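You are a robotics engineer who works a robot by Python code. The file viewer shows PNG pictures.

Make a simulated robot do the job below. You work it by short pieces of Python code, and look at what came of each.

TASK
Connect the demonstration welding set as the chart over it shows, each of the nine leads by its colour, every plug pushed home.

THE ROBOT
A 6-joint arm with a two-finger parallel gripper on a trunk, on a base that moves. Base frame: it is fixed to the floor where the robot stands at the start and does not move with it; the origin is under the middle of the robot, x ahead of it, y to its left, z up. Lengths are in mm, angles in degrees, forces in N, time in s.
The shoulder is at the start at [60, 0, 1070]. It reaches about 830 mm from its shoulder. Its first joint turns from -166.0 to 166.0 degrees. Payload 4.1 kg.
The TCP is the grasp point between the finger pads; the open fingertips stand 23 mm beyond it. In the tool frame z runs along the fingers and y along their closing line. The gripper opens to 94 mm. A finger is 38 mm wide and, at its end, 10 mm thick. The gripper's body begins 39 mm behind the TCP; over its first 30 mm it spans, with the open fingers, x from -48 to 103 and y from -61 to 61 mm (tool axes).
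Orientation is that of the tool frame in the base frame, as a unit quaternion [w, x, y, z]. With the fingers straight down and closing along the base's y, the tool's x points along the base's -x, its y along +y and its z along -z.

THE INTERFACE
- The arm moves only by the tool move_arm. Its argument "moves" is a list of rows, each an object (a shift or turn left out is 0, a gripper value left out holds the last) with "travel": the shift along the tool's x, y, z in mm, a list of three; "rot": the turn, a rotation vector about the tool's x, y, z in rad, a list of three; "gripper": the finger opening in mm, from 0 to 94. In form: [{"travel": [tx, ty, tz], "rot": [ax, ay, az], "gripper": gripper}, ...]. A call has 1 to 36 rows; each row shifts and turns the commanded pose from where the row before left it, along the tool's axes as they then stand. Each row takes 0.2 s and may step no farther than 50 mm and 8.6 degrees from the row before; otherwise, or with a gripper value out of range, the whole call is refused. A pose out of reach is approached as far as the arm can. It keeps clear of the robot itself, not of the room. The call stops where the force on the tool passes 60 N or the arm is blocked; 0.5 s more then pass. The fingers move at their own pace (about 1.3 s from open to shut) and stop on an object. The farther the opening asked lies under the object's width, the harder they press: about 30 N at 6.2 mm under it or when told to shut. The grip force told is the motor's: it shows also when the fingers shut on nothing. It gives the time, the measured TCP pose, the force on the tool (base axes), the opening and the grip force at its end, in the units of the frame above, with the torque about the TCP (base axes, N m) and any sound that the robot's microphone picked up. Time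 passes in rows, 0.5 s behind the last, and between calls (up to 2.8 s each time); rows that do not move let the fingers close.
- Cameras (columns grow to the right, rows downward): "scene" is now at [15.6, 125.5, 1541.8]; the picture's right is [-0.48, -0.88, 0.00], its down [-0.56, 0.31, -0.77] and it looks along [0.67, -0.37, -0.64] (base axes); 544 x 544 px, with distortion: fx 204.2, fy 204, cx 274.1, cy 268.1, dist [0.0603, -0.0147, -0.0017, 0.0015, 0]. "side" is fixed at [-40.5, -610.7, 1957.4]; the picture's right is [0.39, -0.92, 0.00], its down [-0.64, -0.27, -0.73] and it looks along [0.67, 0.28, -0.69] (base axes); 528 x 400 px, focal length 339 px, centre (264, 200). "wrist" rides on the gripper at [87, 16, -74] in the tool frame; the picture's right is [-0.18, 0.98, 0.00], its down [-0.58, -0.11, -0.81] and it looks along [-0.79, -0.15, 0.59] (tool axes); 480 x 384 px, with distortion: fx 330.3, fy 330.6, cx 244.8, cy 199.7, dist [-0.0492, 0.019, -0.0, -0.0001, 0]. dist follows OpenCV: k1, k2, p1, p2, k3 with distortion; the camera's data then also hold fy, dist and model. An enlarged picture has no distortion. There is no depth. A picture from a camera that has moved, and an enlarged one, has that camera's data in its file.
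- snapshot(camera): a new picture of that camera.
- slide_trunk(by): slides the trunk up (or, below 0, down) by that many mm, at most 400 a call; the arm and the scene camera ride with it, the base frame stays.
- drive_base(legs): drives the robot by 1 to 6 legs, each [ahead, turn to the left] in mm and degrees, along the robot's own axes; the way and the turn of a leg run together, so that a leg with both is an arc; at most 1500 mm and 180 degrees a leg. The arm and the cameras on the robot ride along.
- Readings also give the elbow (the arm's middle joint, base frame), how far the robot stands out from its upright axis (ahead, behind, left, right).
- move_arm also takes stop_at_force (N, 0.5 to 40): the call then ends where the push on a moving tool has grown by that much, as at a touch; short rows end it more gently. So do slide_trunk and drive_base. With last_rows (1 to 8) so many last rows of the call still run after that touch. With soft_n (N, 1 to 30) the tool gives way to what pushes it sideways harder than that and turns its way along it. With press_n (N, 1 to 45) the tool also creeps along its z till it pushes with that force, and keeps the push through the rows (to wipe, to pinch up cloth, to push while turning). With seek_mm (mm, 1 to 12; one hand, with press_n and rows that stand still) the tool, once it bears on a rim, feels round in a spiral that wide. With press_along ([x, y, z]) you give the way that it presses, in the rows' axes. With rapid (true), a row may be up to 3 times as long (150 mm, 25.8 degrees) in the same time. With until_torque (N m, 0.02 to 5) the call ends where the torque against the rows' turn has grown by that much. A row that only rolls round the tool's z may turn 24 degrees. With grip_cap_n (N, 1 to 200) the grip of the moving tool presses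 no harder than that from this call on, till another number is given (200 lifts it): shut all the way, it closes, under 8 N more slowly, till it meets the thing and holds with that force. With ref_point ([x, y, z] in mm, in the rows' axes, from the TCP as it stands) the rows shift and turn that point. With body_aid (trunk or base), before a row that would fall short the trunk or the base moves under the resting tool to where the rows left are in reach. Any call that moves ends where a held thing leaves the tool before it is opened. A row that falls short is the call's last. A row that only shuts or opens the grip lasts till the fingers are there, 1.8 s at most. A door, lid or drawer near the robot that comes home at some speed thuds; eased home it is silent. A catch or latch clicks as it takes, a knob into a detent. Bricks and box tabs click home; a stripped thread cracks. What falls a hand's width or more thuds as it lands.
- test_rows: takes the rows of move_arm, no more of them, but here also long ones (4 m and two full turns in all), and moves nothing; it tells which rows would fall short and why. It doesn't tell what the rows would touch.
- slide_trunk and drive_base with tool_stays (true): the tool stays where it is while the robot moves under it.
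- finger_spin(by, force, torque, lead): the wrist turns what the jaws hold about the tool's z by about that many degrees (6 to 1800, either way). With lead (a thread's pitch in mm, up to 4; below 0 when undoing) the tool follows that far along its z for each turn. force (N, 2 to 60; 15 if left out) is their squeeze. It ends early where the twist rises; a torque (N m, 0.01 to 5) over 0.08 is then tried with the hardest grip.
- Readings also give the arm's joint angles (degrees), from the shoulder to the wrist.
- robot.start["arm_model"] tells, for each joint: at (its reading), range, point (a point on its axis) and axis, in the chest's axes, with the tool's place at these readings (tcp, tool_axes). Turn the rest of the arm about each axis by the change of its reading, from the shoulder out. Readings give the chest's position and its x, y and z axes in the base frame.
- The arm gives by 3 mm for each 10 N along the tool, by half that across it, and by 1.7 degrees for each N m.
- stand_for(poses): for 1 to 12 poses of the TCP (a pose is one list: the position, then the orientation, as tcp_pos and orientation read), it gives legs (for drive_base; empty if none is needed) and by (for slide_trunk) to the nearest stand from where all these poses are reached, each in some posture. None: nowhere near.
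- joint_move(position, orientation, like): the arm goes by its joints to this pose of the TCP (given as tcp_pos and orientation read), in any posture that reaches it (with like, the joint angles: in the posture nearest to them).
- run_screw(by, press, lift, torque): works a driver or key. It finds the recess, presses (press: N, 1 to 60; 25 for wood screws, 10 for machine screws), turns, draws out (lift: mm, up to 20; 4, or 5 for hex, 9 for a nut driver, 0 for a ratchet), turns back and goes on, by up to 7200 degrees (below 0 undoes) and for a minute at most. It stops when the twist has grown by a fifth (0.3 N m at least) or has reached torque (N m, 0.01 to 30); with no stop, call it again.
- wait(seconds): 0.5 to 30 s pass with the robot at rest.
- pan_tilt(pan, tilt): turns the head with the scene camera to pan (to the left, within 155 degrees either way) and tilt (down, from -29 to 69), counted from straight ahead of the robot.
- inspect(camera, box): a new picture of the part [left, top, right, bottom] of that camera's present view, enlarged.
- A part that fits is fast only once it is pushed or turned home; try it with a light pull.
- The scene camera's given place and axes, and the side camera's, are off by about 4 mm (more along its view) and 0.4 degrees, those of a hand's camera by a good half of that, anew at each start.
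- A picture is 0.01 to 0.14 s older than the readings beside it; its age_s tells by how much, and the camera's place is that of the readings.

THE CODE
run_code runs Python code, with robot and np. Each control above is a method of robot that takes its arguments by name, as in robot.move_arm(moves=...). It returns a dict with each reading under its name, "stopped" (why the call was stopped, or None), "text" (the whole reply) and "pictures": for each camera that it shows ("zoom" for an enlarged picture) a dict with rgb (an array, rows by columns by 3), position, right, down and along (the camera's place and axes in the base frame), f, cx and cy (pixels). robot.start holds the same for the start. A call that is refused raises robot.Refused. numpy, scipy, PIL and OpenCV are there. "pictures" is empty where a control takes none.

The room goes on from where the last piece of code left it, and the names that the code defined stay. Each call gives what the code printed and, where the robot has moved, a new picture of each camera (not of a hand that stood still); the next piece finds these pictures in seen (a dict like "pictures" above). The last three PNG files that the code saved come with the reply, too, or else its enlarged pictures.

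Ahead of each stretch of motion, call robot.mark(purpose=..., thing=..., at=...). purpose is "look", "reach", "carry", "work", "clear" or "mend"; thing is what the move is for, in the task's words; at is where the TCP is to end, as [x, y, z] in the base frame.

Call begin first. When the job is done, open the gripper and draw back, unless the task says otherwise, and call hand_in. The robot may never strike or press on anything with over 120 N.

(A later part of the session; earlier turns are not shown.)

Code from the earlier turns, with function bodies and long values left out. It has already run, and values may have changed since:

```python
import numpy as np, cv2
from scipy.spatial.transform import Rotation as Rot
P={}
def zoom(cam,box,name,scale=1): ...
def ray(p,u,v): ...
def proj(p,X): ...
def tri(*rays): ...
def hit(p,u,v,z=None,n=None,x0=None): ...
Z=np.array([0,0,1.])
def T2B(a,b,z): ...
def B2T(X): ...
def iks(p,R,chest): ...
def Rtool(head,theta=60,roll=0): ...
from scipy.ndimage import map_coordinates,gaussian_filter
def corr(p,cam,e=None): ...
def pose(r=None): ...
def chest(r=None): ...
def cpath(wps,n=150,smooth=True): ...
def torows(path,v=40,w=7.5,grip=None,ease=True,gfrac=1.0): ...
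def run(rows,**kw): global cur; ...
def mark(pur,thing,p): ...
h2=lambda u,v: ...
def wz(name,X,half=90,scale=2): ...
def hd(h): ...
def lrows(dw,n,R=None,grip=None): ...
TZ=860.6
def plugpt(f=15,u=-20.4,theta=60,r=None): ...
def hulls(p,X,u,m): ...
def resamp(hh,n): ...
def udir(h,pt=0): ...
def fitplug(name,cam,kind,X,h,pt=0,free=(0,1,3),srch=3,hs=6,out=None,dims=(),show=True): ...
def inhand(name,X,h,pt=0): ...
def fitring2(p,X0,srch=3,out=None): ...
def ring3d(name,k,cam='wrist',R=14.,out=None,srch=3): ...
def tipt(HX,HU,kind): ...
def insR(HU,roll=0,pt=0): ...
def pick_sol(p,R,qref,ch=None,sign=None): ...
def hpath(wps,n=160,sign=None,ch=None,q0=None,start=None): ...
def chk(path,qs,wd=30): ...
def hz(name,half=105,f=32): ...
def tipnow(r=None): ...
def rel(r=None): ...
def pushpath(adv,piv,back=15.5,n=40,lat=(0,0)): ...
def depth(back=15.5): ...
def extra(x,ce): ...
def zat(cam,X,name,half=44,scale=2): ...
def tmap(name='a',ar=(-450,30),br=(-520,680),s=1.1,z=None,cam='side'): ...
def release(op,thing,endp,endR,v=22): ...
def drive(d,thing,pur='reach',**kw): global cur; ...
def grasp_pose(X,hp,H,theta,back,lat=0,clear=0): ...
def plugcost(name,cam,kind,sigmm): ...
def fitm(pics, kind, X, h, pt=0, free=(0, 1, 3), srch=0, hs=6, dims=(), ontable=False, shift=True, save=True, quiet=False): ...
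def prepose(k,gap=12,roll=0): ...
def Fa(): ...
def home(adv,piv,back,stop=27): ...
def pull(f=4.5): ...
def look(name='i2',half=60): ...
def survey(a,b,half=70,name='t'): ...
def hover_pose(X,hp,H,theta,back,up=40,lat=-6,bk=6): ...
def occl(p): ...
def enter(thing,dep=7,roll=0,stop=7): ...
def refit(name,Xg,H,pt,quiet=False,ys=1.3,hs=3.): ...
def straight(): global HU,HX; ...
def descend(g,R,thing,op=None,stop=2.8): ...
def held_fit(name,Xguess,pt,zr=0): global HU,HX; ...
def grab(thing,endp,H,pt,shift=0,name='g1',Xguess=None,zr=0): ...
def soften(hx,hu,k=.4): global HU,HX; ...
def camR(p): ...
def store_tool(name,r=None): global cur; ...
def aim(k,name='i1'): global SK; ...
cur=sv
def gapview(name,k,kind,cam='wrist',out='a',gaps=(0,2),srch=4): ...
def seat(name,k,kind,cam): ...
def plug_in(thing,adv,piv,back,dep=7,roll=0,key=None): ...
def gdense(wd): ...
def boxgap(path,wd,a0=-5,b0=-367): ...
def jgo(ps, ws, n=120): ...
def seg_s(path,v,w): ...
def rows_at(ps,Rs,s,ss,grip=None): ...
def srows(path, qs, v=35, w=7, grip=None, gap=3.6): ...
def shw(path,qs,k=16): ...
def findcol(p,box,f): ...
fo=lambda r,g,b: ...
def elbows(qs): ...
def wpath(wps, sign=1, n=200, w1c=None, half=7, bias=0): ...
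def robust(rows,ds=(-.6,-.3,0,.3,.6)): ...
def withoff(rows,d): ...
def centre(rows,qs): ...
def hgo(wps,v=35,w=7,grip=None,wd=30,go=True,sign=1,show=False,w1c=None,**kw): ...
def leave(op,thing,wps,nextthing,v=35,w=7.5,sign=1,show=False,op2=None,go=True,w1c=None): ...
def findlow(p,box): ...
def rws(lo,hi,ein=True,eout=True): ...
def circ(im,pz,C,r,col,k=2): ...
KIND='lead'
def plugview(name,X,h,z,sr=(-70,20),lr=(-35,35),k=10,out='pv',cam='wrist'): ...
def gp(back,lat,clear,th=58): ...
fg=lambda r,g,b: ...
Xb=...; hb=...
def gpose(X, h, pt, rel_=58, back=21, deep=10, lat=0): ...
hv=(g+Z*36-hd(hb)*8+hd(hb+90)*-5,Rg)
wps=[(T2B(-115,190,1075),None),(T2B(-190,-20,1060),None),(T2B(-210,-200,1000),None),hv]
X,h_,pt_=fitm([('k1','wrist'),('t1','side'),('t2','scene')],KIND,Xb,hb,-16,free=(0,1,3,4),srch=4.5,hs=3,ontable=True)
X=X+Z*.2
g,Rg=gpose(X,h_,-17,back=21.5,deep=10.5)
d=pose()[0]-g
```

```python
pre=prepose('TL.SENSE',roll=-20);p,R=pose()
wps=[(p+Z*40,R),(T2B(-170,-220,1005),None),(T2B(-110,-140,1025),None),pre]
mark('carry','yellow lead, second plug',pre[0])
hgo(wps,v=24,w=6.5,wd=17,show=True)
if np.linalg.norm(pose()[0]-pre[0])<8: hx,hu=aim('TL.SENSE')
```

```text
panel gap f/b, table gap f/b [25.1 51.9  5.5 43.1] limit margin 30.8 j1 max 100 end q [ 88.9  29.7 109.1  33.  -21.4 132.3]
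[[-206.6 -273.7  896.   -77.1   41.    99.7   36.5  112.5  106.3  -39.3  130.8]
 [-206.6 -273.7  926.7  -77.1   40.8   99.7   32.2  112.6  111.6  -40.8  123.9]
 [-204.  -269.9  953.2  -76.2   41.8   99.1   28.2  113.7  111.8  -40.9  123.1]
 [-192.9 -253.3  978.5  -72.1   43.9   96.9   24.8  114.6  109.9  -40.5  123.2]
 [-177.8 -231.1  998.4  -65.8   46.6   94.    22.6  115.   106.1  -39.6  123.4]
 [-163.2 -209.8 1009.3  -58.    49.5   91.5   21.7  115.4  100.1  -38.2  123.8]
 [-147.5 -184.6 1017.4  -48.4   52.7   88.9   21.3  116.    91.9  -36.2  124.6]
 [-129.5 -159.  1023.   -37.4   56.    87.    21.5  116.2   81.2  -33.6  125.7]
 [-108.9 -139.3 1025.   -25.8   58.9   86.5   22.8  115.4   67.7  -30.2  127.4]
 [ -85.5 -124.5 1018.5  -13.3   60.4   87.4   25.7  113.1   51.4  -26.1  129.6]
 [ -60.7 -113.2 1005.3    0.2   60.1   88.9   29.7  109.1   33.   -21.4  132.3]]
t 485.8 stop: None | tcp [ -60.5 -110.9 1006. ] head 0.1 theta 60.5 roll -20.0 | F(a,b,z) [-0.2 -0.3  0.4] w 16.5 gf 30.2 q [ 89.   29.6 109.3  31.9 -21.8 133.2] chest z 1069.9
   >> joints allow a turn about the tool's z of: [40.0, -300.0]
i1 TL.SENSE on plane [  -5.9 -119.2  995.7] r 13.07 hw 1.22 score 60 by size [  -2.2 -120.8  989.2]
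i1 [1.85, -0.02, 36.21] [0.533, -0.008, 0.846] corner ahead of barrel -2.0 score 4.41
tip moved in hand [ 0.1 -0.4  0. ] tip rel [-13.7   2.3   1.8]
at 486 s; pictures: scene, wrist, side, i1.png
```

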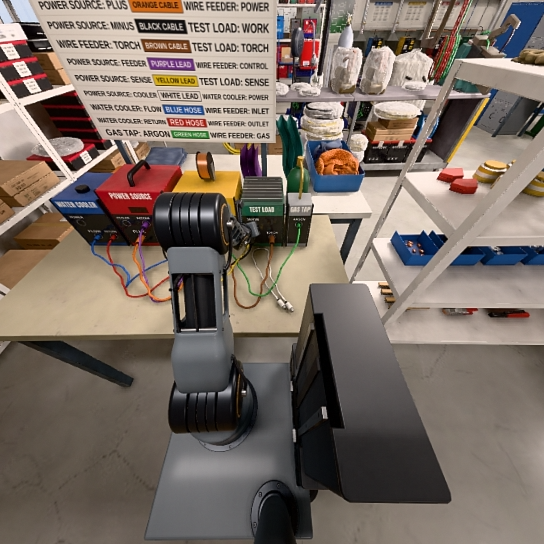

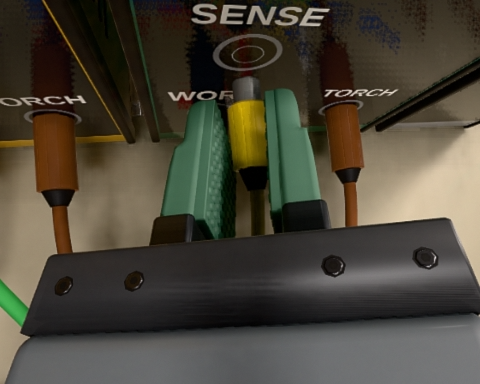

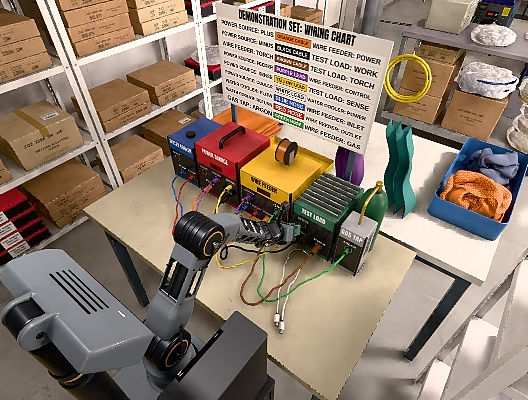

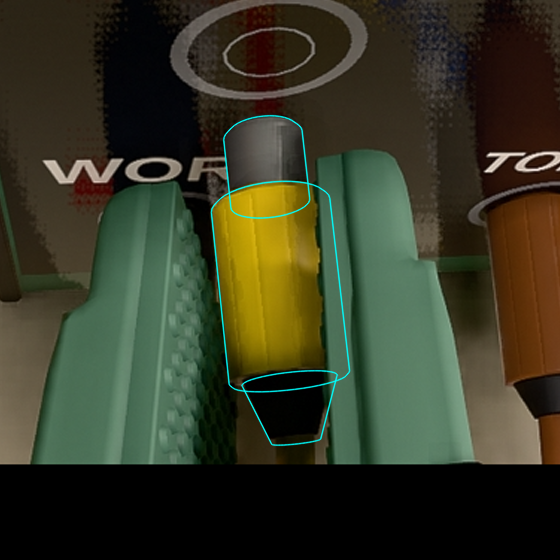

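```python
soften(hx,hu)
plug_in('yellow lead, second plug',16.5,4,21,dep=5,roll=-20,key='TL.SENSE')
```

```text
t 487.8 stop: None | tcp [ -43.3 -114.5 1004.9] head -0.3 theta 59.9 roll -20.1 | F(a,b,z) [-3.6  0.8  0.9] w 16.4 gf 30.3 q [ 89.2  32.3 104.7  36.5 -19.7 128.7] chest z 1069.9
   >> joints allow a turn about the tool's z of: [40.0, -300.0]
tip rel [ 1.6  0.1 -0.9]
t 489.7 stop: None | tcp [ -37.2 -116.2 1004. ] head 0.0 theta 62.7 roll -19.9 | F(a,b,z) [-24.    0.3   2.4] w 16.5 gf 30.5 q [ 89.7  33.8 104.1  27.4 -22.2 137.1] chest z 1069.1
   >> joints allow a turn about the tool's z of: [30.0, -310.0]
   >> heard: snap
depth [ 8.6 -1.1 -1.2] [0.13, 0.41, -0.21]
t 490.7 stop: None | tcp [ -37.5 -116.3 1003.8] head 0.1 theta 63.8 roll -20.0 | F(a,b,z) [4.1 0.9 0.1] w 16.4 gf 30.1 q [ 89.8  33.4 105.3  24.6 -24.  139.7] chest z 1068.8
   >> mean force: [4.33, -0.6, -0.06]
   >> joints allow a turn about the tool's z of: [30.0, -310.0]
[-0.5  3.3]
at 491 s; pictures: scene, wrist, side, i2.png
```

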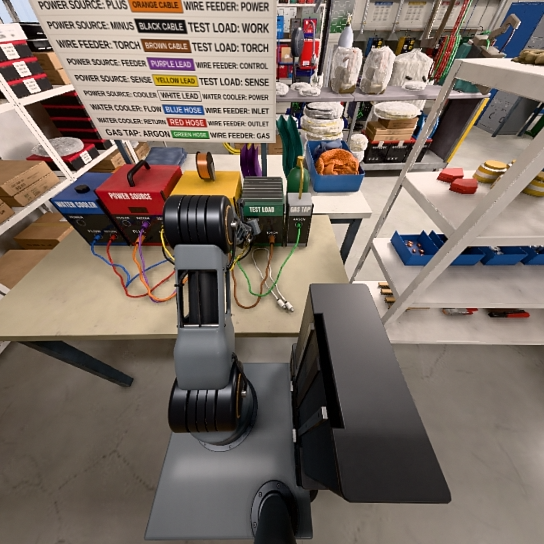

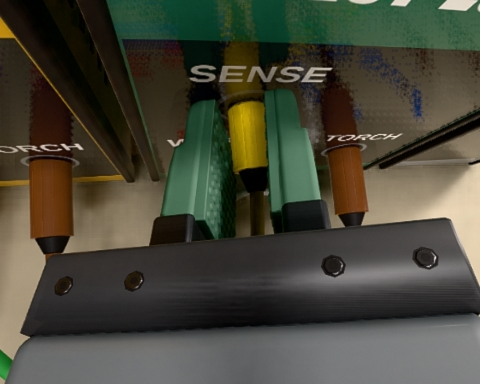

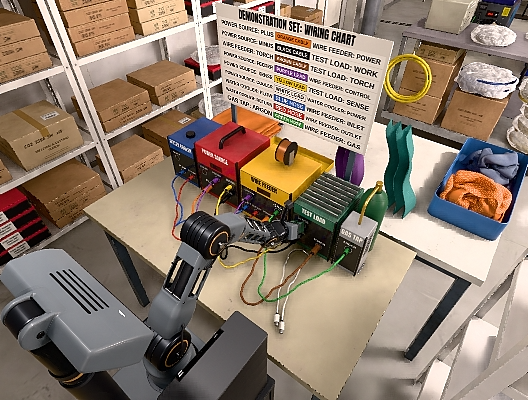

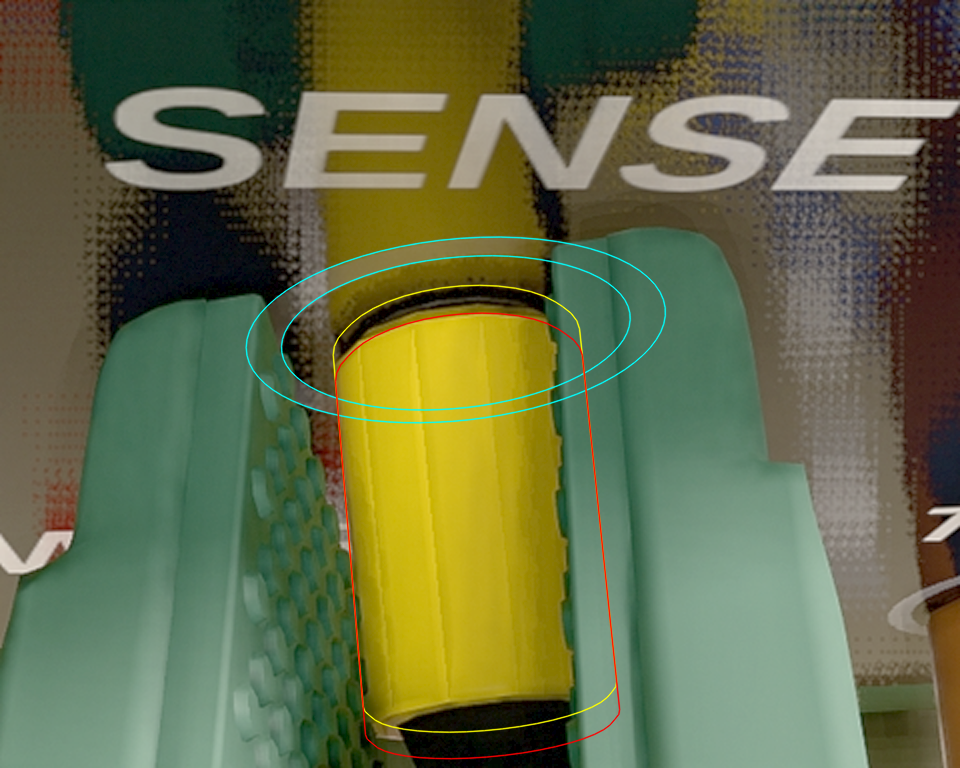

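```python
survey(-320,-240,60)
XW1,hW1,_=fitm([('t1','side'),('t2','scene')],KIND,T2B(-336,-240,TZ+8.85),-146,0,free=(0,1,3),srch=3,hs=3,ontable=True)
import shutil;shutil.move('fit_t1.png','fitW1.png')
XW2,hW2,_=fitm([('t1','side'),('t2','scene')],KIND,T2B(-347,-268,TZ+8.85),-146,0,free=(0,1,3),srch=3,hs=3,ontable=True)
d=XW2-XW1;print(d@hd(hW1),d@hd(hW1+90))
```

```text
t1 barrel front [-332.9 -242.9  869.5] head -146.6 pitch 0.0 score 8.55 {} [0.3 1.7]
t1 barrel front [-342.8 -266.5  869.5] head -147.5 pitch 0.0 score 9.10 {} [ 2.7 -0.3]
21.217339092666425 14.203422787766238
at 491 s; pictures: survey_t.png, fitW1.png, fit_t1.png
```

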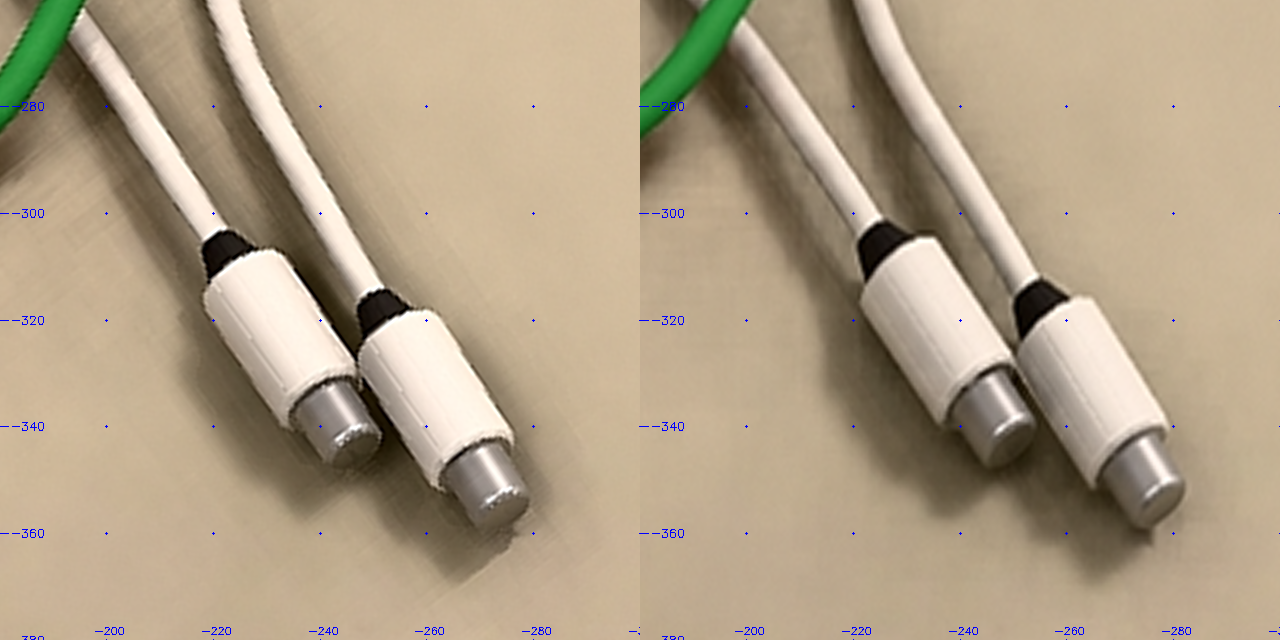

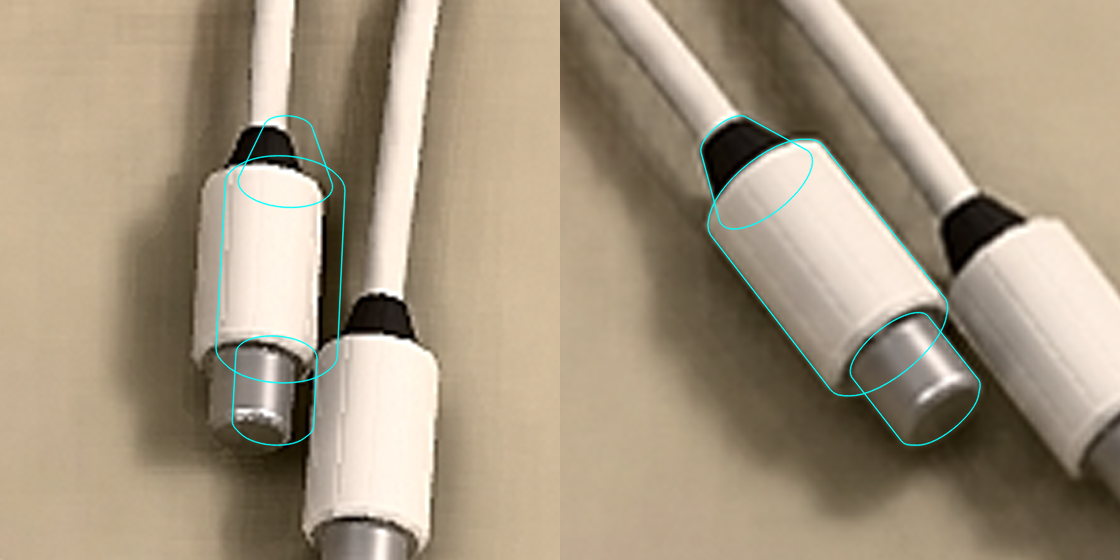

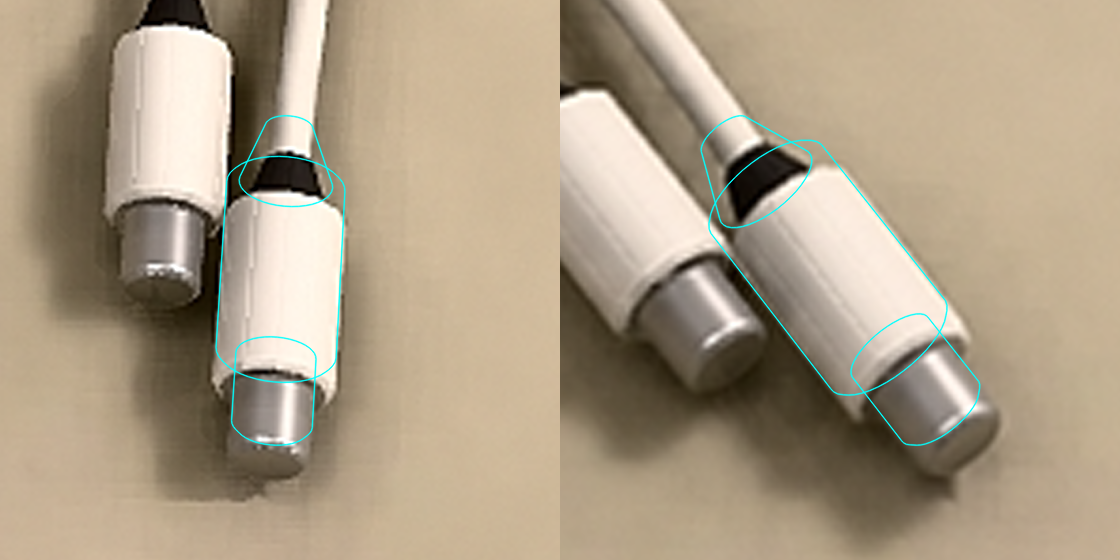

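```python
Xb,hb=T2B(-335.5,-241.5,TZ+8.85),-146
hv=hover_pose(Xb,hb,hb,55,26,lat=-2,up=42)
wps=[(T2B(-125,-135,1060),None),(T2B(-235,-190,1020),None),hv]
leave(28,'yellow lead, second plug',wps,'white lead, first plug',op2=34,show=True)
wz('k1',Xb-hd(hb)*20,110)
X,h_,pt_=fitm([('k1','wrist')],KIND,Xb+hd(hb)*3,hb,0,srch=4.5,hs=3,ontable=True)
plugview('k1',X,h_,TZ+8.85,sr=(-70,40))
_=tmap()
```

```text
panel gap f/b, table gap f/b [ 1.3 35.6 41.4 60.7] limit margin 12.9 j1 max 96 end q [ 95.9  41.2 101.7 148.4 -85.5 157.4]
[[ -36.6 -114.  1005.5   -0.    63.8   89.6   33.1  105.    25.5  -23.6  138.8]
 [ -58.5 -115.1 1032.6   -0.4   63.8   89.6   26.9  109.8   27.4  -22.3  137.2]
 [ -89.  -123.9 1050.8   -4.3   64.1   89.9   20.6  116.    31.6  -23.2  137.3]
 [-122.6 -134.3 1059.9  -10.3   64.2   89.9   15.   122.4   38.1  -25.6  137.7]
 [-154.6 -147.2 1056.3  -18.6   63.6   89.5   11.6  127.8   47.   -29.4  138.5]
 [-186.5 -164.2 1045.8  -29.8   62.5   88.8    9.8  132.1   58.3  -34.7  139.8]
 [-216.3 -180.8 1031.2  -43.9   60.9   87.4   10.2  134.    71.9  -41.6  141.7]
 [-242.2 -193.1 1014.9  -61.3   59.1   85.5   13.2  132.7   87.8  -50.2  144.3]
 [-265.4 -202.9  992.2  -83.5   57.    84.8   19.8  126.8  106.1  -60.4  147.8]
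 [-286.1 -211.3  962.9 -112.3   55.2   87.9   29.9  115.7  126.7  -72.4  152.2]
 [-303.3 -217.3  930.8 -146.    55.    95.9   41.2  101.7  148.4  -85.5  157.4]]
t 491.5 stop: None | tcp [ -40.5 -115.9 1002.9] head 0.1 theta 63.8 roll -20.0 | F(a,b,z) [-1.  -0.6 -0.2] w 28.1 gf 0.2 q [ 89.8  33.2 105.7  24.4 -24.1 139.9] chest z 1068.8
   >> mean force: [1.84, 0.19, 0.23]
   >> joints allow a turn about the tool's z of: [30.0, -310.0]
t 496.8 stop: None | tcp [-307.  -217.8  929.6] head -146.0 theta 55.1 roll -0.0 | F(a,b,z) [-0.5 -0.   0.3] w 34.2 gf 0.1 q [ 96.   41.3 102.4 148.3 -85.  157.6] chest z 1068.8
   >> joints allow a turn about the tool's z of: [10.0, -330.0]
k1 barrel front [-336.3 -245.   869.5] head -146.4 pitch 0.0 score 5.74 {} []
at 497 s; pictures: scene, wrist, side, fit_k1.png, pv.png, a.png
```

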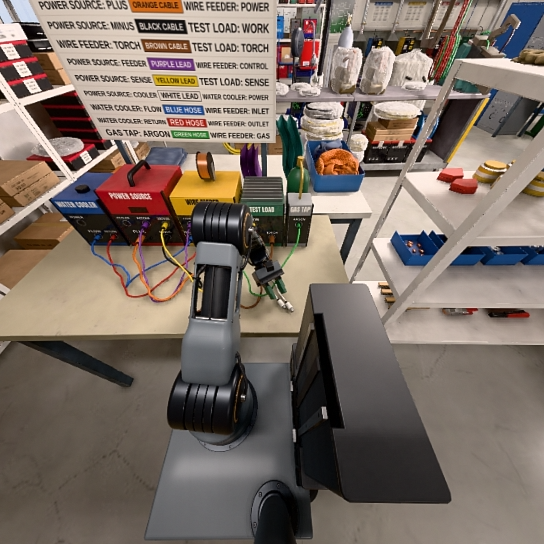

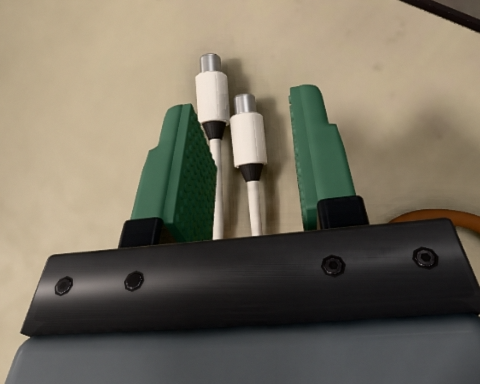

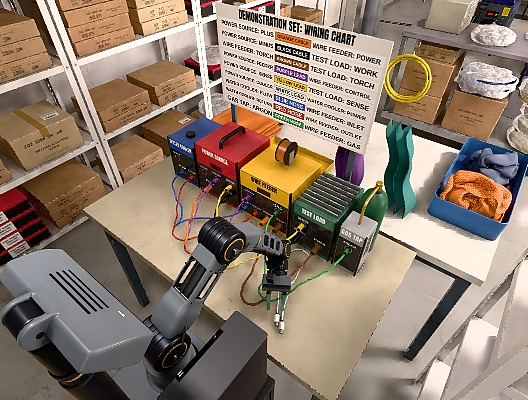

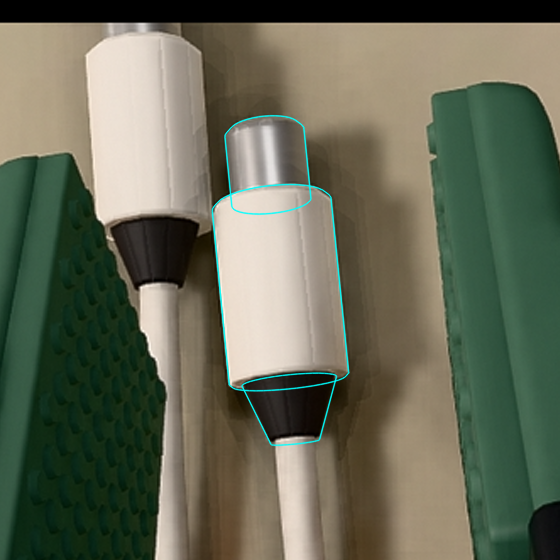

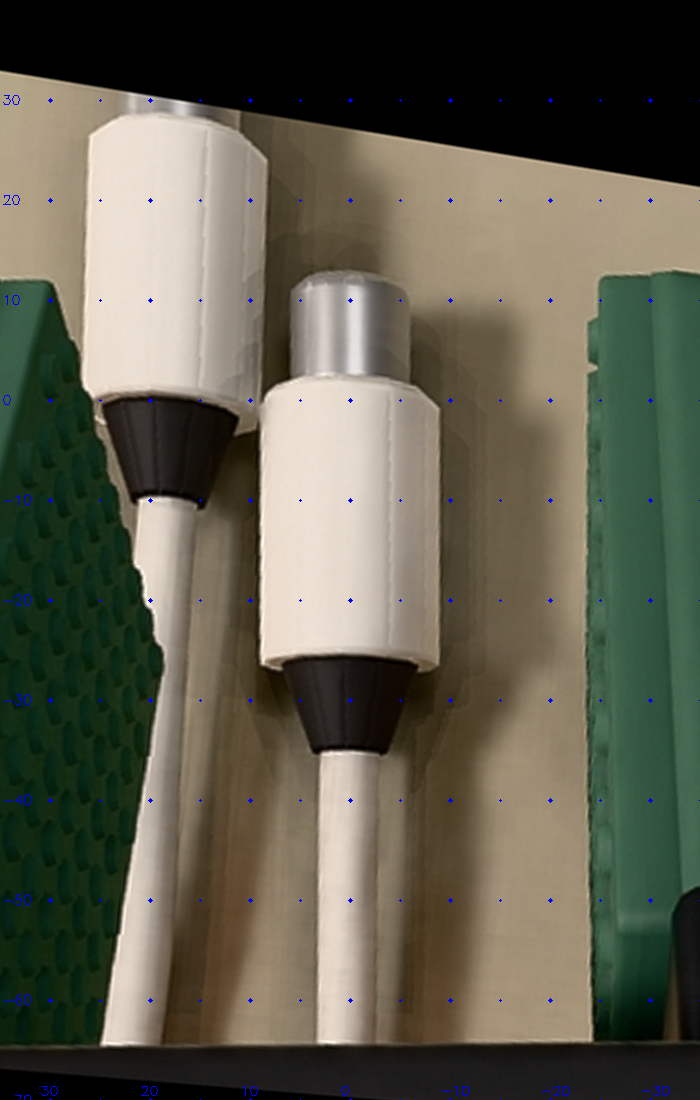

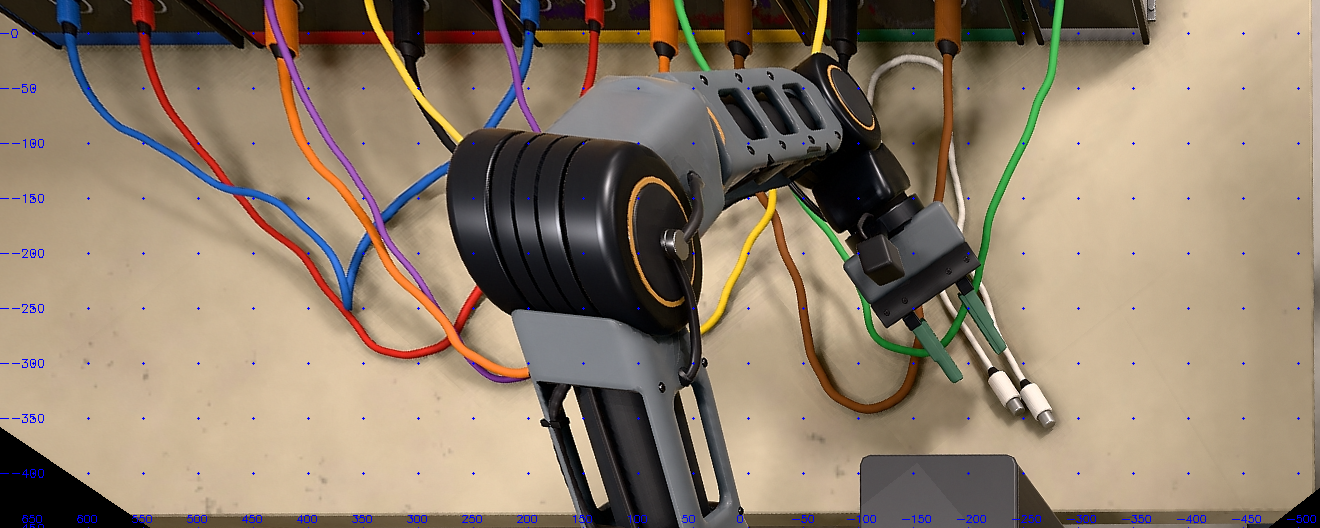

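```python
g,Rg=gp(22,-.5,0,55)
mark('reach','white lead, first plug',g)
rows=torows(cpath([pose(),gp(38,-12.4,22,55),gp(38,-12.2,7,55),gp(37.5,-7,5,55),gp(35,-1.5,5,55),gp(28,-.5,4.5,55),gp(22,-.5,3,55)]),4.5,3,ease=False)
run(rows+lrows(-Z*6,5,Rg),stop_at_force=4);d=pose()[0]-g;print(len(rows),d@hd(h_),d@hd(h_+90),d[2])
wz('k3',X-hd(h_)*12,100)
X3,h3,_=fitm([('k3','wrist')],KIND,X,h_,0,srch=3,hs=3,ontable=True)
g3,_=grasp_pose(X3,h3,h_,55,22,0);d=g3-P['k3']['tp'];print(d@hd(h_),d@hd(h_+90),d[2])
if abs(d[2])<1.6 and abs(d@hd(h_))<4:
    sh=float(d@hd(h_));sh=sh if abs(sh)>1.2 else 0
    grab('white lead, first plug',T2B(-39,588.9,1005),h_,0,shift=sh,Xguess=X3);straight()
```

```text
t 501.1 stop: stopped in row 19: the force on the tool changed by as much as was asked; the commanded pose now lies on the row's line, as far along as the tool got | tcp [-311.  -226.3  888.7] head -146.6 theta 55.2 roll 0.0 | F(a,b,z) [-0.2 -0.1 -0.4] w 34.2 gf 0.1 q [ 97.3  46.7 101.5 147.3 -80.9 159.8] chest z 1068.8
   >> joints allow a turn about the tool's z of: [10.0, -330.0]
   >> stopped in row 19: the force on the tool changed by as much as was asked; the commanded pose now lies on the row's line, as far along as the tool got
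14 -1.1905617017105656 -1.0603394632886989 -0.082740446562525
k3 barrel front [-335.4 -244.7  869.5] head -146.3 pitch 0.0 score 5.90 {} []
0.3608822676193547 0.6910942273265347 -0.059015737240201815
t 502.1 stop: None | tcp [-310.9 -226.4  888.8] head -146.6 theta 55.2 roll 0.0 | F(a,b,z) [-1.4 -0.4 -0.3] w 16.6 gf 30.2 q [ 97.3  46.7 101.5 147.3 -80.9 159.7] chest z 1068.8
   >> mean force: [-0.13, 0.28, 0.77]
   >> joints allow a turn about the tool's z of: [10.0, -330.0]
g1 [1.64, -0.21, 36.16] [0.571, -0.011, 0.821] corner ahead of barrel -0.9 score 4.94
at 502 s; pictures: scene, wrist, side, fit_k3.png, g1.png
```

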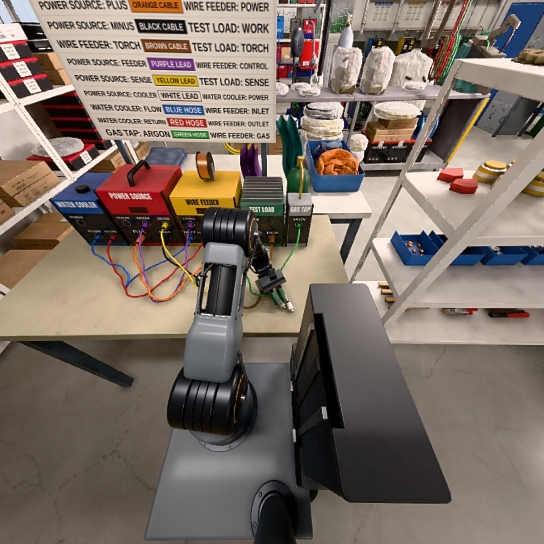

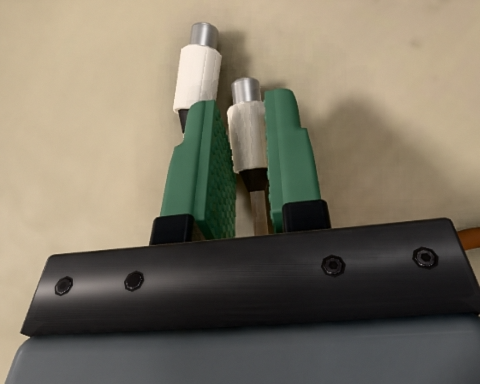

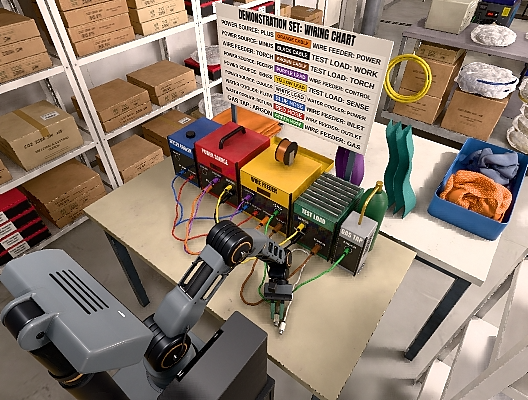

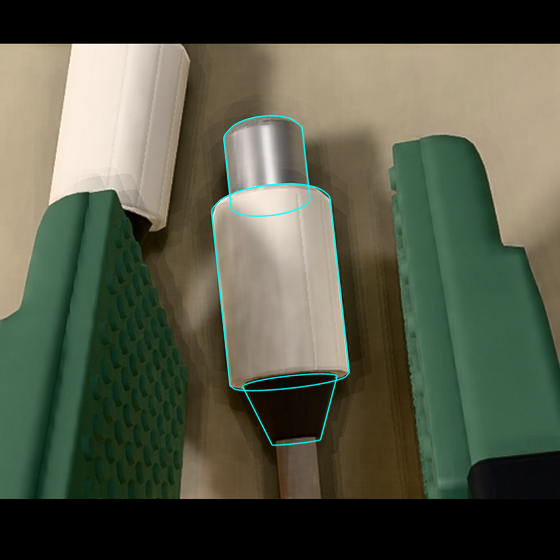

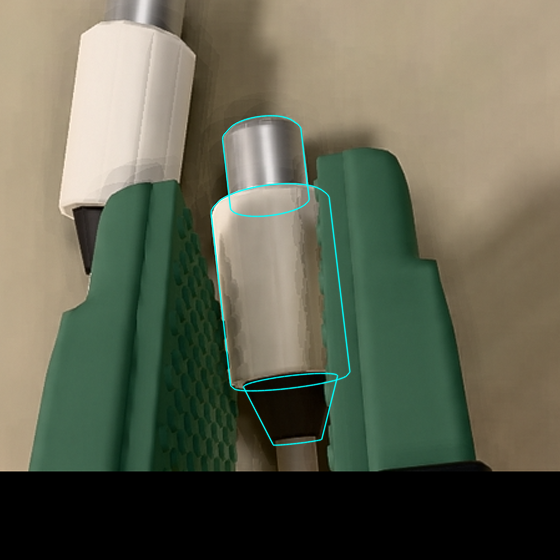

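```python
p,R=pose()
wps=[(p+Z*32,R),(T2B(-350,-320,965),Rtool(-135,58)),(T2B(-365,-410,1060),Rtool(-120,66)),(T2B(-335,-415,1250),Rtool(-95,86)),(T2B(-315,-375,1430),Rtool(-68,104)),(T2B(-320,-340,1530),Rtool(-58,114))]
path,qs=wpath(wps,n=300);chk(path,qs,17);shw(path,qs,30)
rows=srows(path,qs,27,6.5);t=robot.test_rows(moves=rows[:36])['text'];print(len(rows),t)
if 'every row' in t:
    mark('carry','white lead, first plug',wps[-1][0]);run(rows)
    _=zoom('side',[215,220,375,400],'z',2)
```

```text
panel gap f/b, table gap f/b [257.3 207.7  -0.5  18.6] limit margin 12.4 j1 max 117 end q [115.3 -18.3 100.6  58.9 -35.5 111.7]
[[-310.3 -227.2  888.8 -146.4   55.1   97.3   46.6  101.6  147.3  -81.   159.6]
 [-322.2 -251.9  940.8 -142.9   55.    99.8   37.5  106.6  143.1  -82.2  154.6]
 [-351.9 -327.7  970.3 -133.9   58.4  108.1   31.4  113.1  128.5  -77.9  147.8]
 [-363.5 -390.4 1022.8 -126.2   62.5  115.    25.1  114.1  116.4  -76.3  139.2]
 [-362.9 -413.1 1086.4 -115.2   68.5  116.4   16.8  116.8  105.4  -74.8  131. ]
 [-350.8 -416.5 1161.8 -104.4   76.2  115.5    8.2  117.8   95.3  -73.4  123.1]
 [-336.5 -415.4 1240.1  -96.    84.9  114.8    1.6  116.    85.9  -71.2  117.2]
 [-325.2 -406.1 1314.5  -85.9   92.7  114.5   -5.1  114.4   77.1  -64.4  113.8]
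 [-316.6 -386.6 1388.3  -73.4   99.9  115.   -12.1  112.2   69.1  -52.6  111.4]
 [-315.5 -365.8 1461.   -64.8  107.1  115.6  -16.1  107.2   63.1  -42.9  111. ]
 [-320.  -340.  1530.   -58.   114.   115.3  -18.3  100.6   58.9  -35.5  111.7]]
31 every row is in reach
t 508.8 stop: None | tcp [-322.5 -341.2 1530.3] head -58.1 theta 113.9 roll 0.5 | F(a,b,z) [-0.9  0.3 -0.9] w 16.6 gf 30.1 q [115.6 -18.5 100.7  59.1 -35.3 112. ] chest z 1068.8
   >> joints allow a turn about the tool's z of: [60.0, -280.0]
at 509 s; pictures: scene, wrist, side, z.png
```

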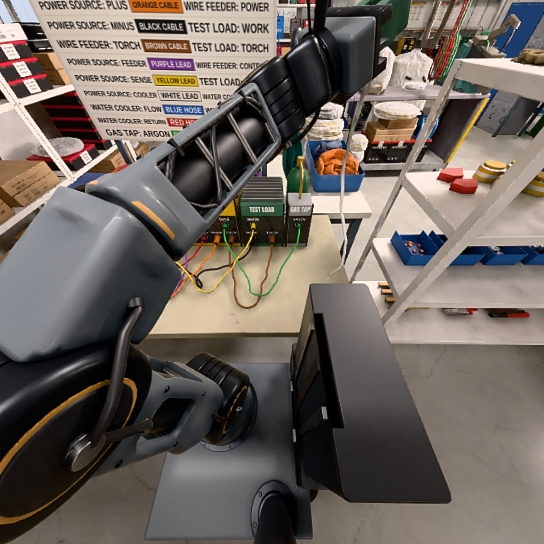

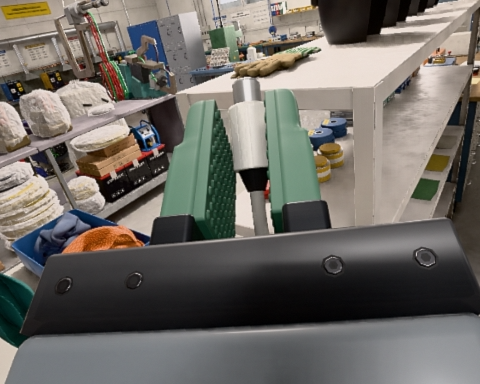

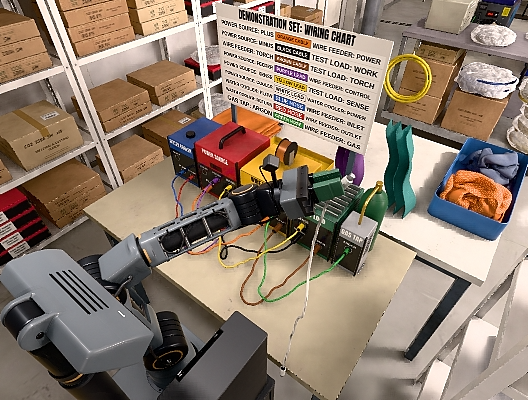

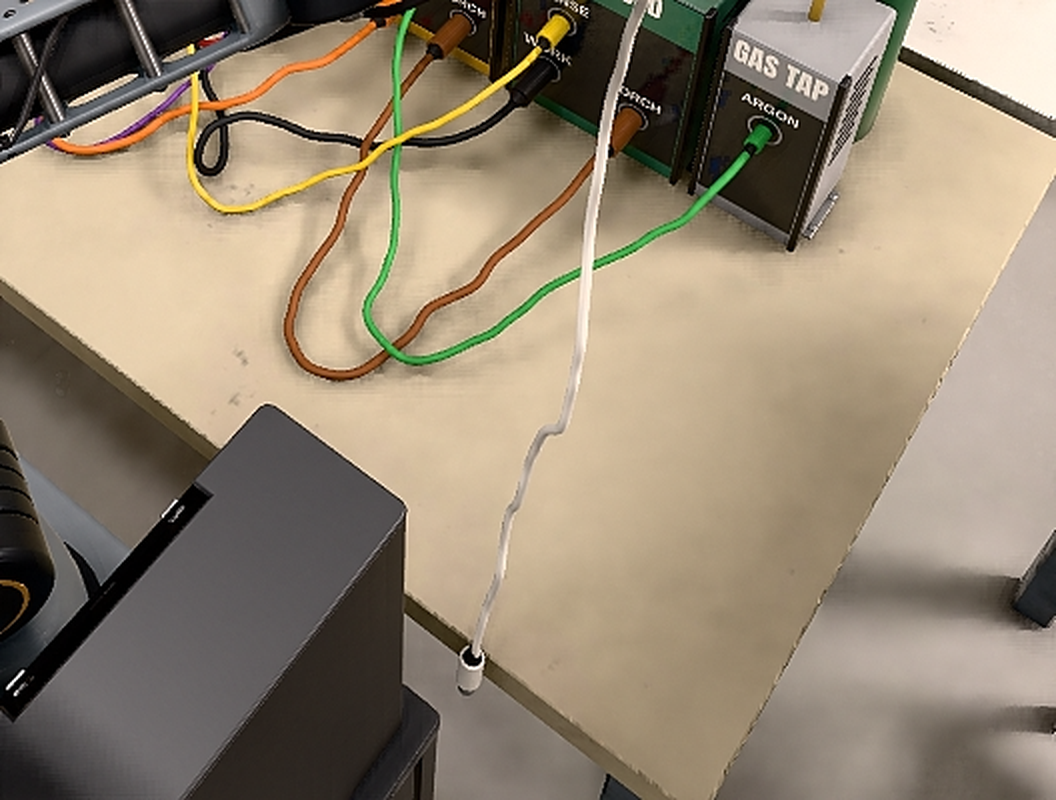

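```python
p,R=pose()
k1=(T2B(-372,-335,1552),Rtool(-58,117));k2=(T2B(-372,-333,1585),Rtool(-57,120));k3=(T2B(-338,-328,1632),Rtool(-55,123))
rows=[]
for a_,b_,n in(((p,R),k1,8),(k1,k2,13),(k2,k3,8)):
    ps_,Rs_,s_=seg_s([a_,b_],10,2);rows+=rows_at(ps_,Rs_,s_,np.linspace(0,s_[-1],n+1))
t=robot.test_rows(moves=rows)['text'];print(len(rows),t,iks(*k1,chest()),iks(*k3,chest()))
if 'every row' in t:
    mark('carry','white lead, first plug',k3[0]);run(rows)
    _=zoom('side',[215,220,375,400],'z',2)
```

```text
29 every row is in reach [array([ 120.4,  -25.5,  103.5, -123.9,   30.2,  -65.6]), array([120.4, -25.5, 103.5,  56.1, -30.2, 114.4])] [array([ 117.7,  -15.7,   84.3, -121.4,   27.1,  -71.5]), array([117.7, -15.7,  84.3,  58.6, -27.1, 108.5])]
t 515.9 stop: None | tcp [-336.1 -327.8 1631.1] head -55.0 theta 123.1 roll -0.3 | F(a,b,z) [ 0.3  0.6 -1.6] w 16.6 gf 30.3 q [117.6 -15.6  84.6  57.8 -27.2 109.1] chest z 1068.8
   >> joints allow a turn about the tool's z of: [60.0, -280.0]
at 516 s; pictures: scene, wrist, side, z.png
```

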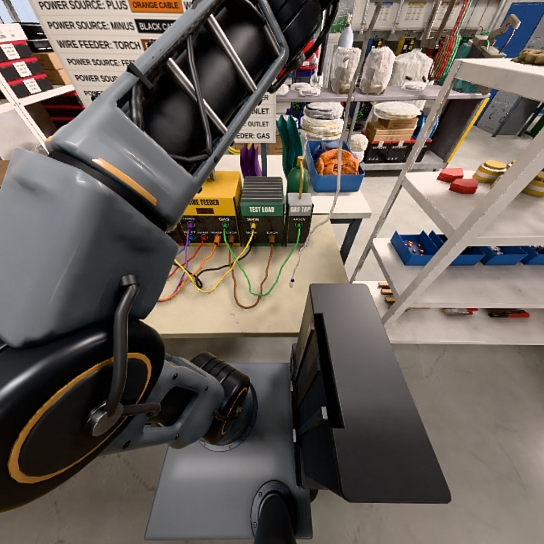

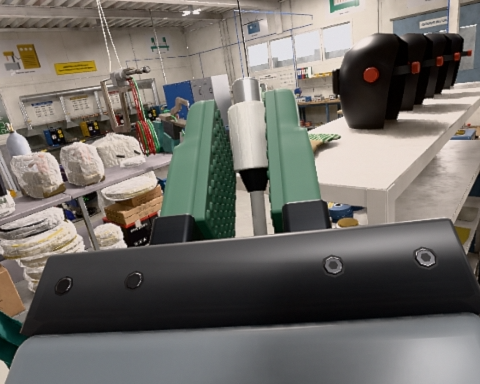

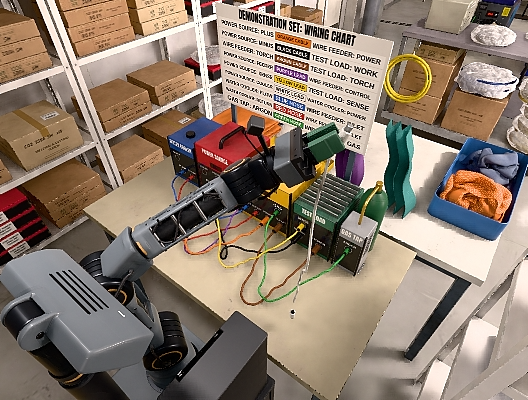

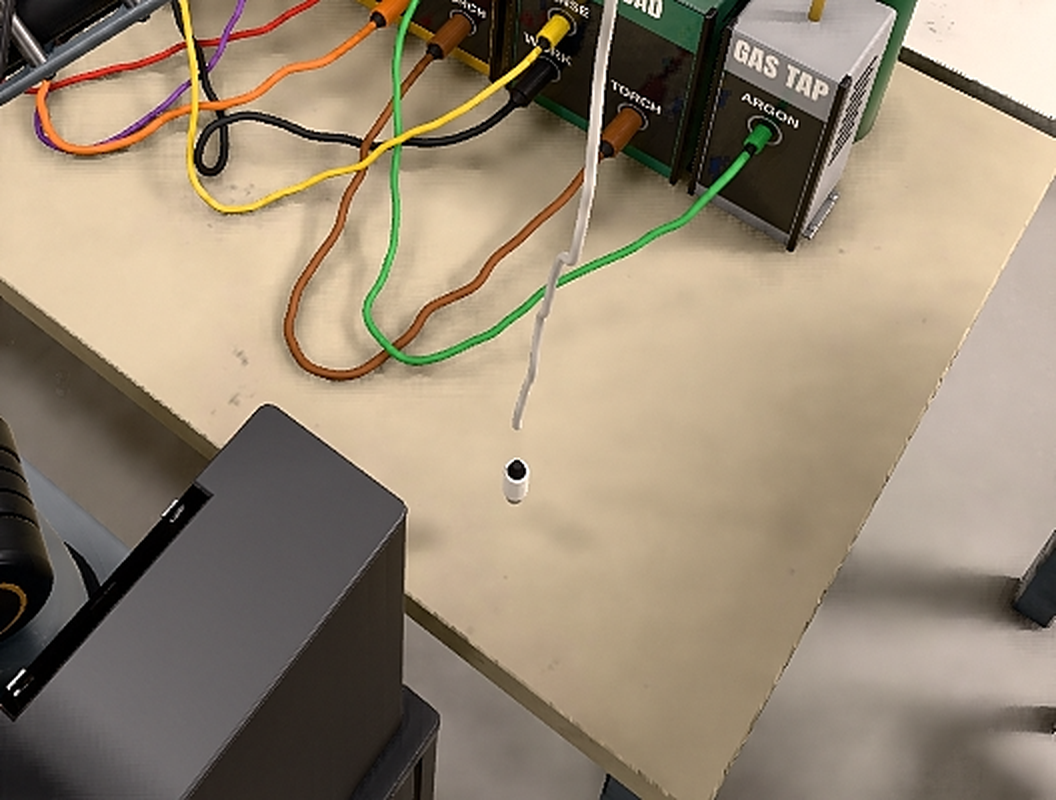

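```python
def finddark(p,box):
    im=p['rgb'].astype(float).max(2);sub=gaussian_filter(im,.7)[box[1]:box[3],box[0]:box[2]];v,u=np.unravel_index(sub.argmin(),sub.shape);return u+box[0],v+box[1],sub.min()
a_=finddark(seen['side'],(280,300,315,345));b_=finddark(seen['scene'],(280,270,305,300));print(a_,b_)
X_,e=tri(ray(corr(seen['side'],'side'),*a_[:2]),ray(corr(seen['scene'],'scene'),*b_[:2]));print(B2T(X_),e)
for i in range(10):
    s1=robot.snapshot(camera='side')['pictures']['side'];a_=finddark(s1,(275,303,325,355))
    print(B2T(hit(corr(s1,'side'),*a_[:2],B2T(X_)[2])),round(a_[2]))
```

```text
(np.int64(292), np.int64(312), np.float64(17.417494150483275)) (np.int64(292), np.int64(280), np.float64(36.3723593075575))
[-309.4 -278.2  973.4] [13.414831467753862, 13.414831467753825]
[-390.3 -338.   973.4] 15
[-348.6 -306.   973.4] 18
[-316.8 -288.   973.4] 17
[-372.1 -432.1  973.4] 172
[-282.4 -287.5  973.4] 48
[-308.  -315.7  973.4] 45
[-355.6 -343.2  973.4] 94
[-385.8 -363.1  973.4] 46
[-397.1 -353.2  973.4] 11
[-386.  -338.7  973.4] 12
at 521 s; pictures: none, as the robot has not moved
```

```python
drive(400,'white lead, first plug','carry',stop_at_force=15)
cur=robot.wait(seconds=15)
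for i in range(10):
    s1=robot.snapshot(camera='side')['pictures']['side'];u,v=proj(corr(s1,'side'),T2B(-341,78,973));a_=finddark(s1,(int(u)-20,int(v)-12,int(u)+16,int(v)+20))
    print(B2T(hit(corr(s1,'side'),*a_[:2],973)),round(a_[2]))
_=zoom('side',[165,200,285,320],'z',2)
```

```text
t 529.5 stop: None | tcp [-339.6   67.6 1631. ] head -55.1 theta 123.1 roll -0.3 | F(a,b,z) [-0.8  0.2 -0.6] w 16.6 gf 29.3 q [117.7 -15.6  84.6  57.7 -27.2 109.2] chest z 1069.5
base [-647.6  247.2 1069.5] [302.4, 116.4, 75.1]
[-340.9   69.2  973. ] 56
[-340.9   69.2  973. ] 57
[-340.9   69.2  973. ] 56
[-340.9   69.2  973. ] 56
[-340.9   69.2  973. ] 57
[-340.9   69.2  973. ] 57
[-340.9   69.2  973. ] 57
[-340.9   69.2  973. ] 57
[-340.9   69.2  973. ] 57
[-340.9   69.2  973. ] 57
at 545 s; pictures: scene, wrist, side, z.png
```

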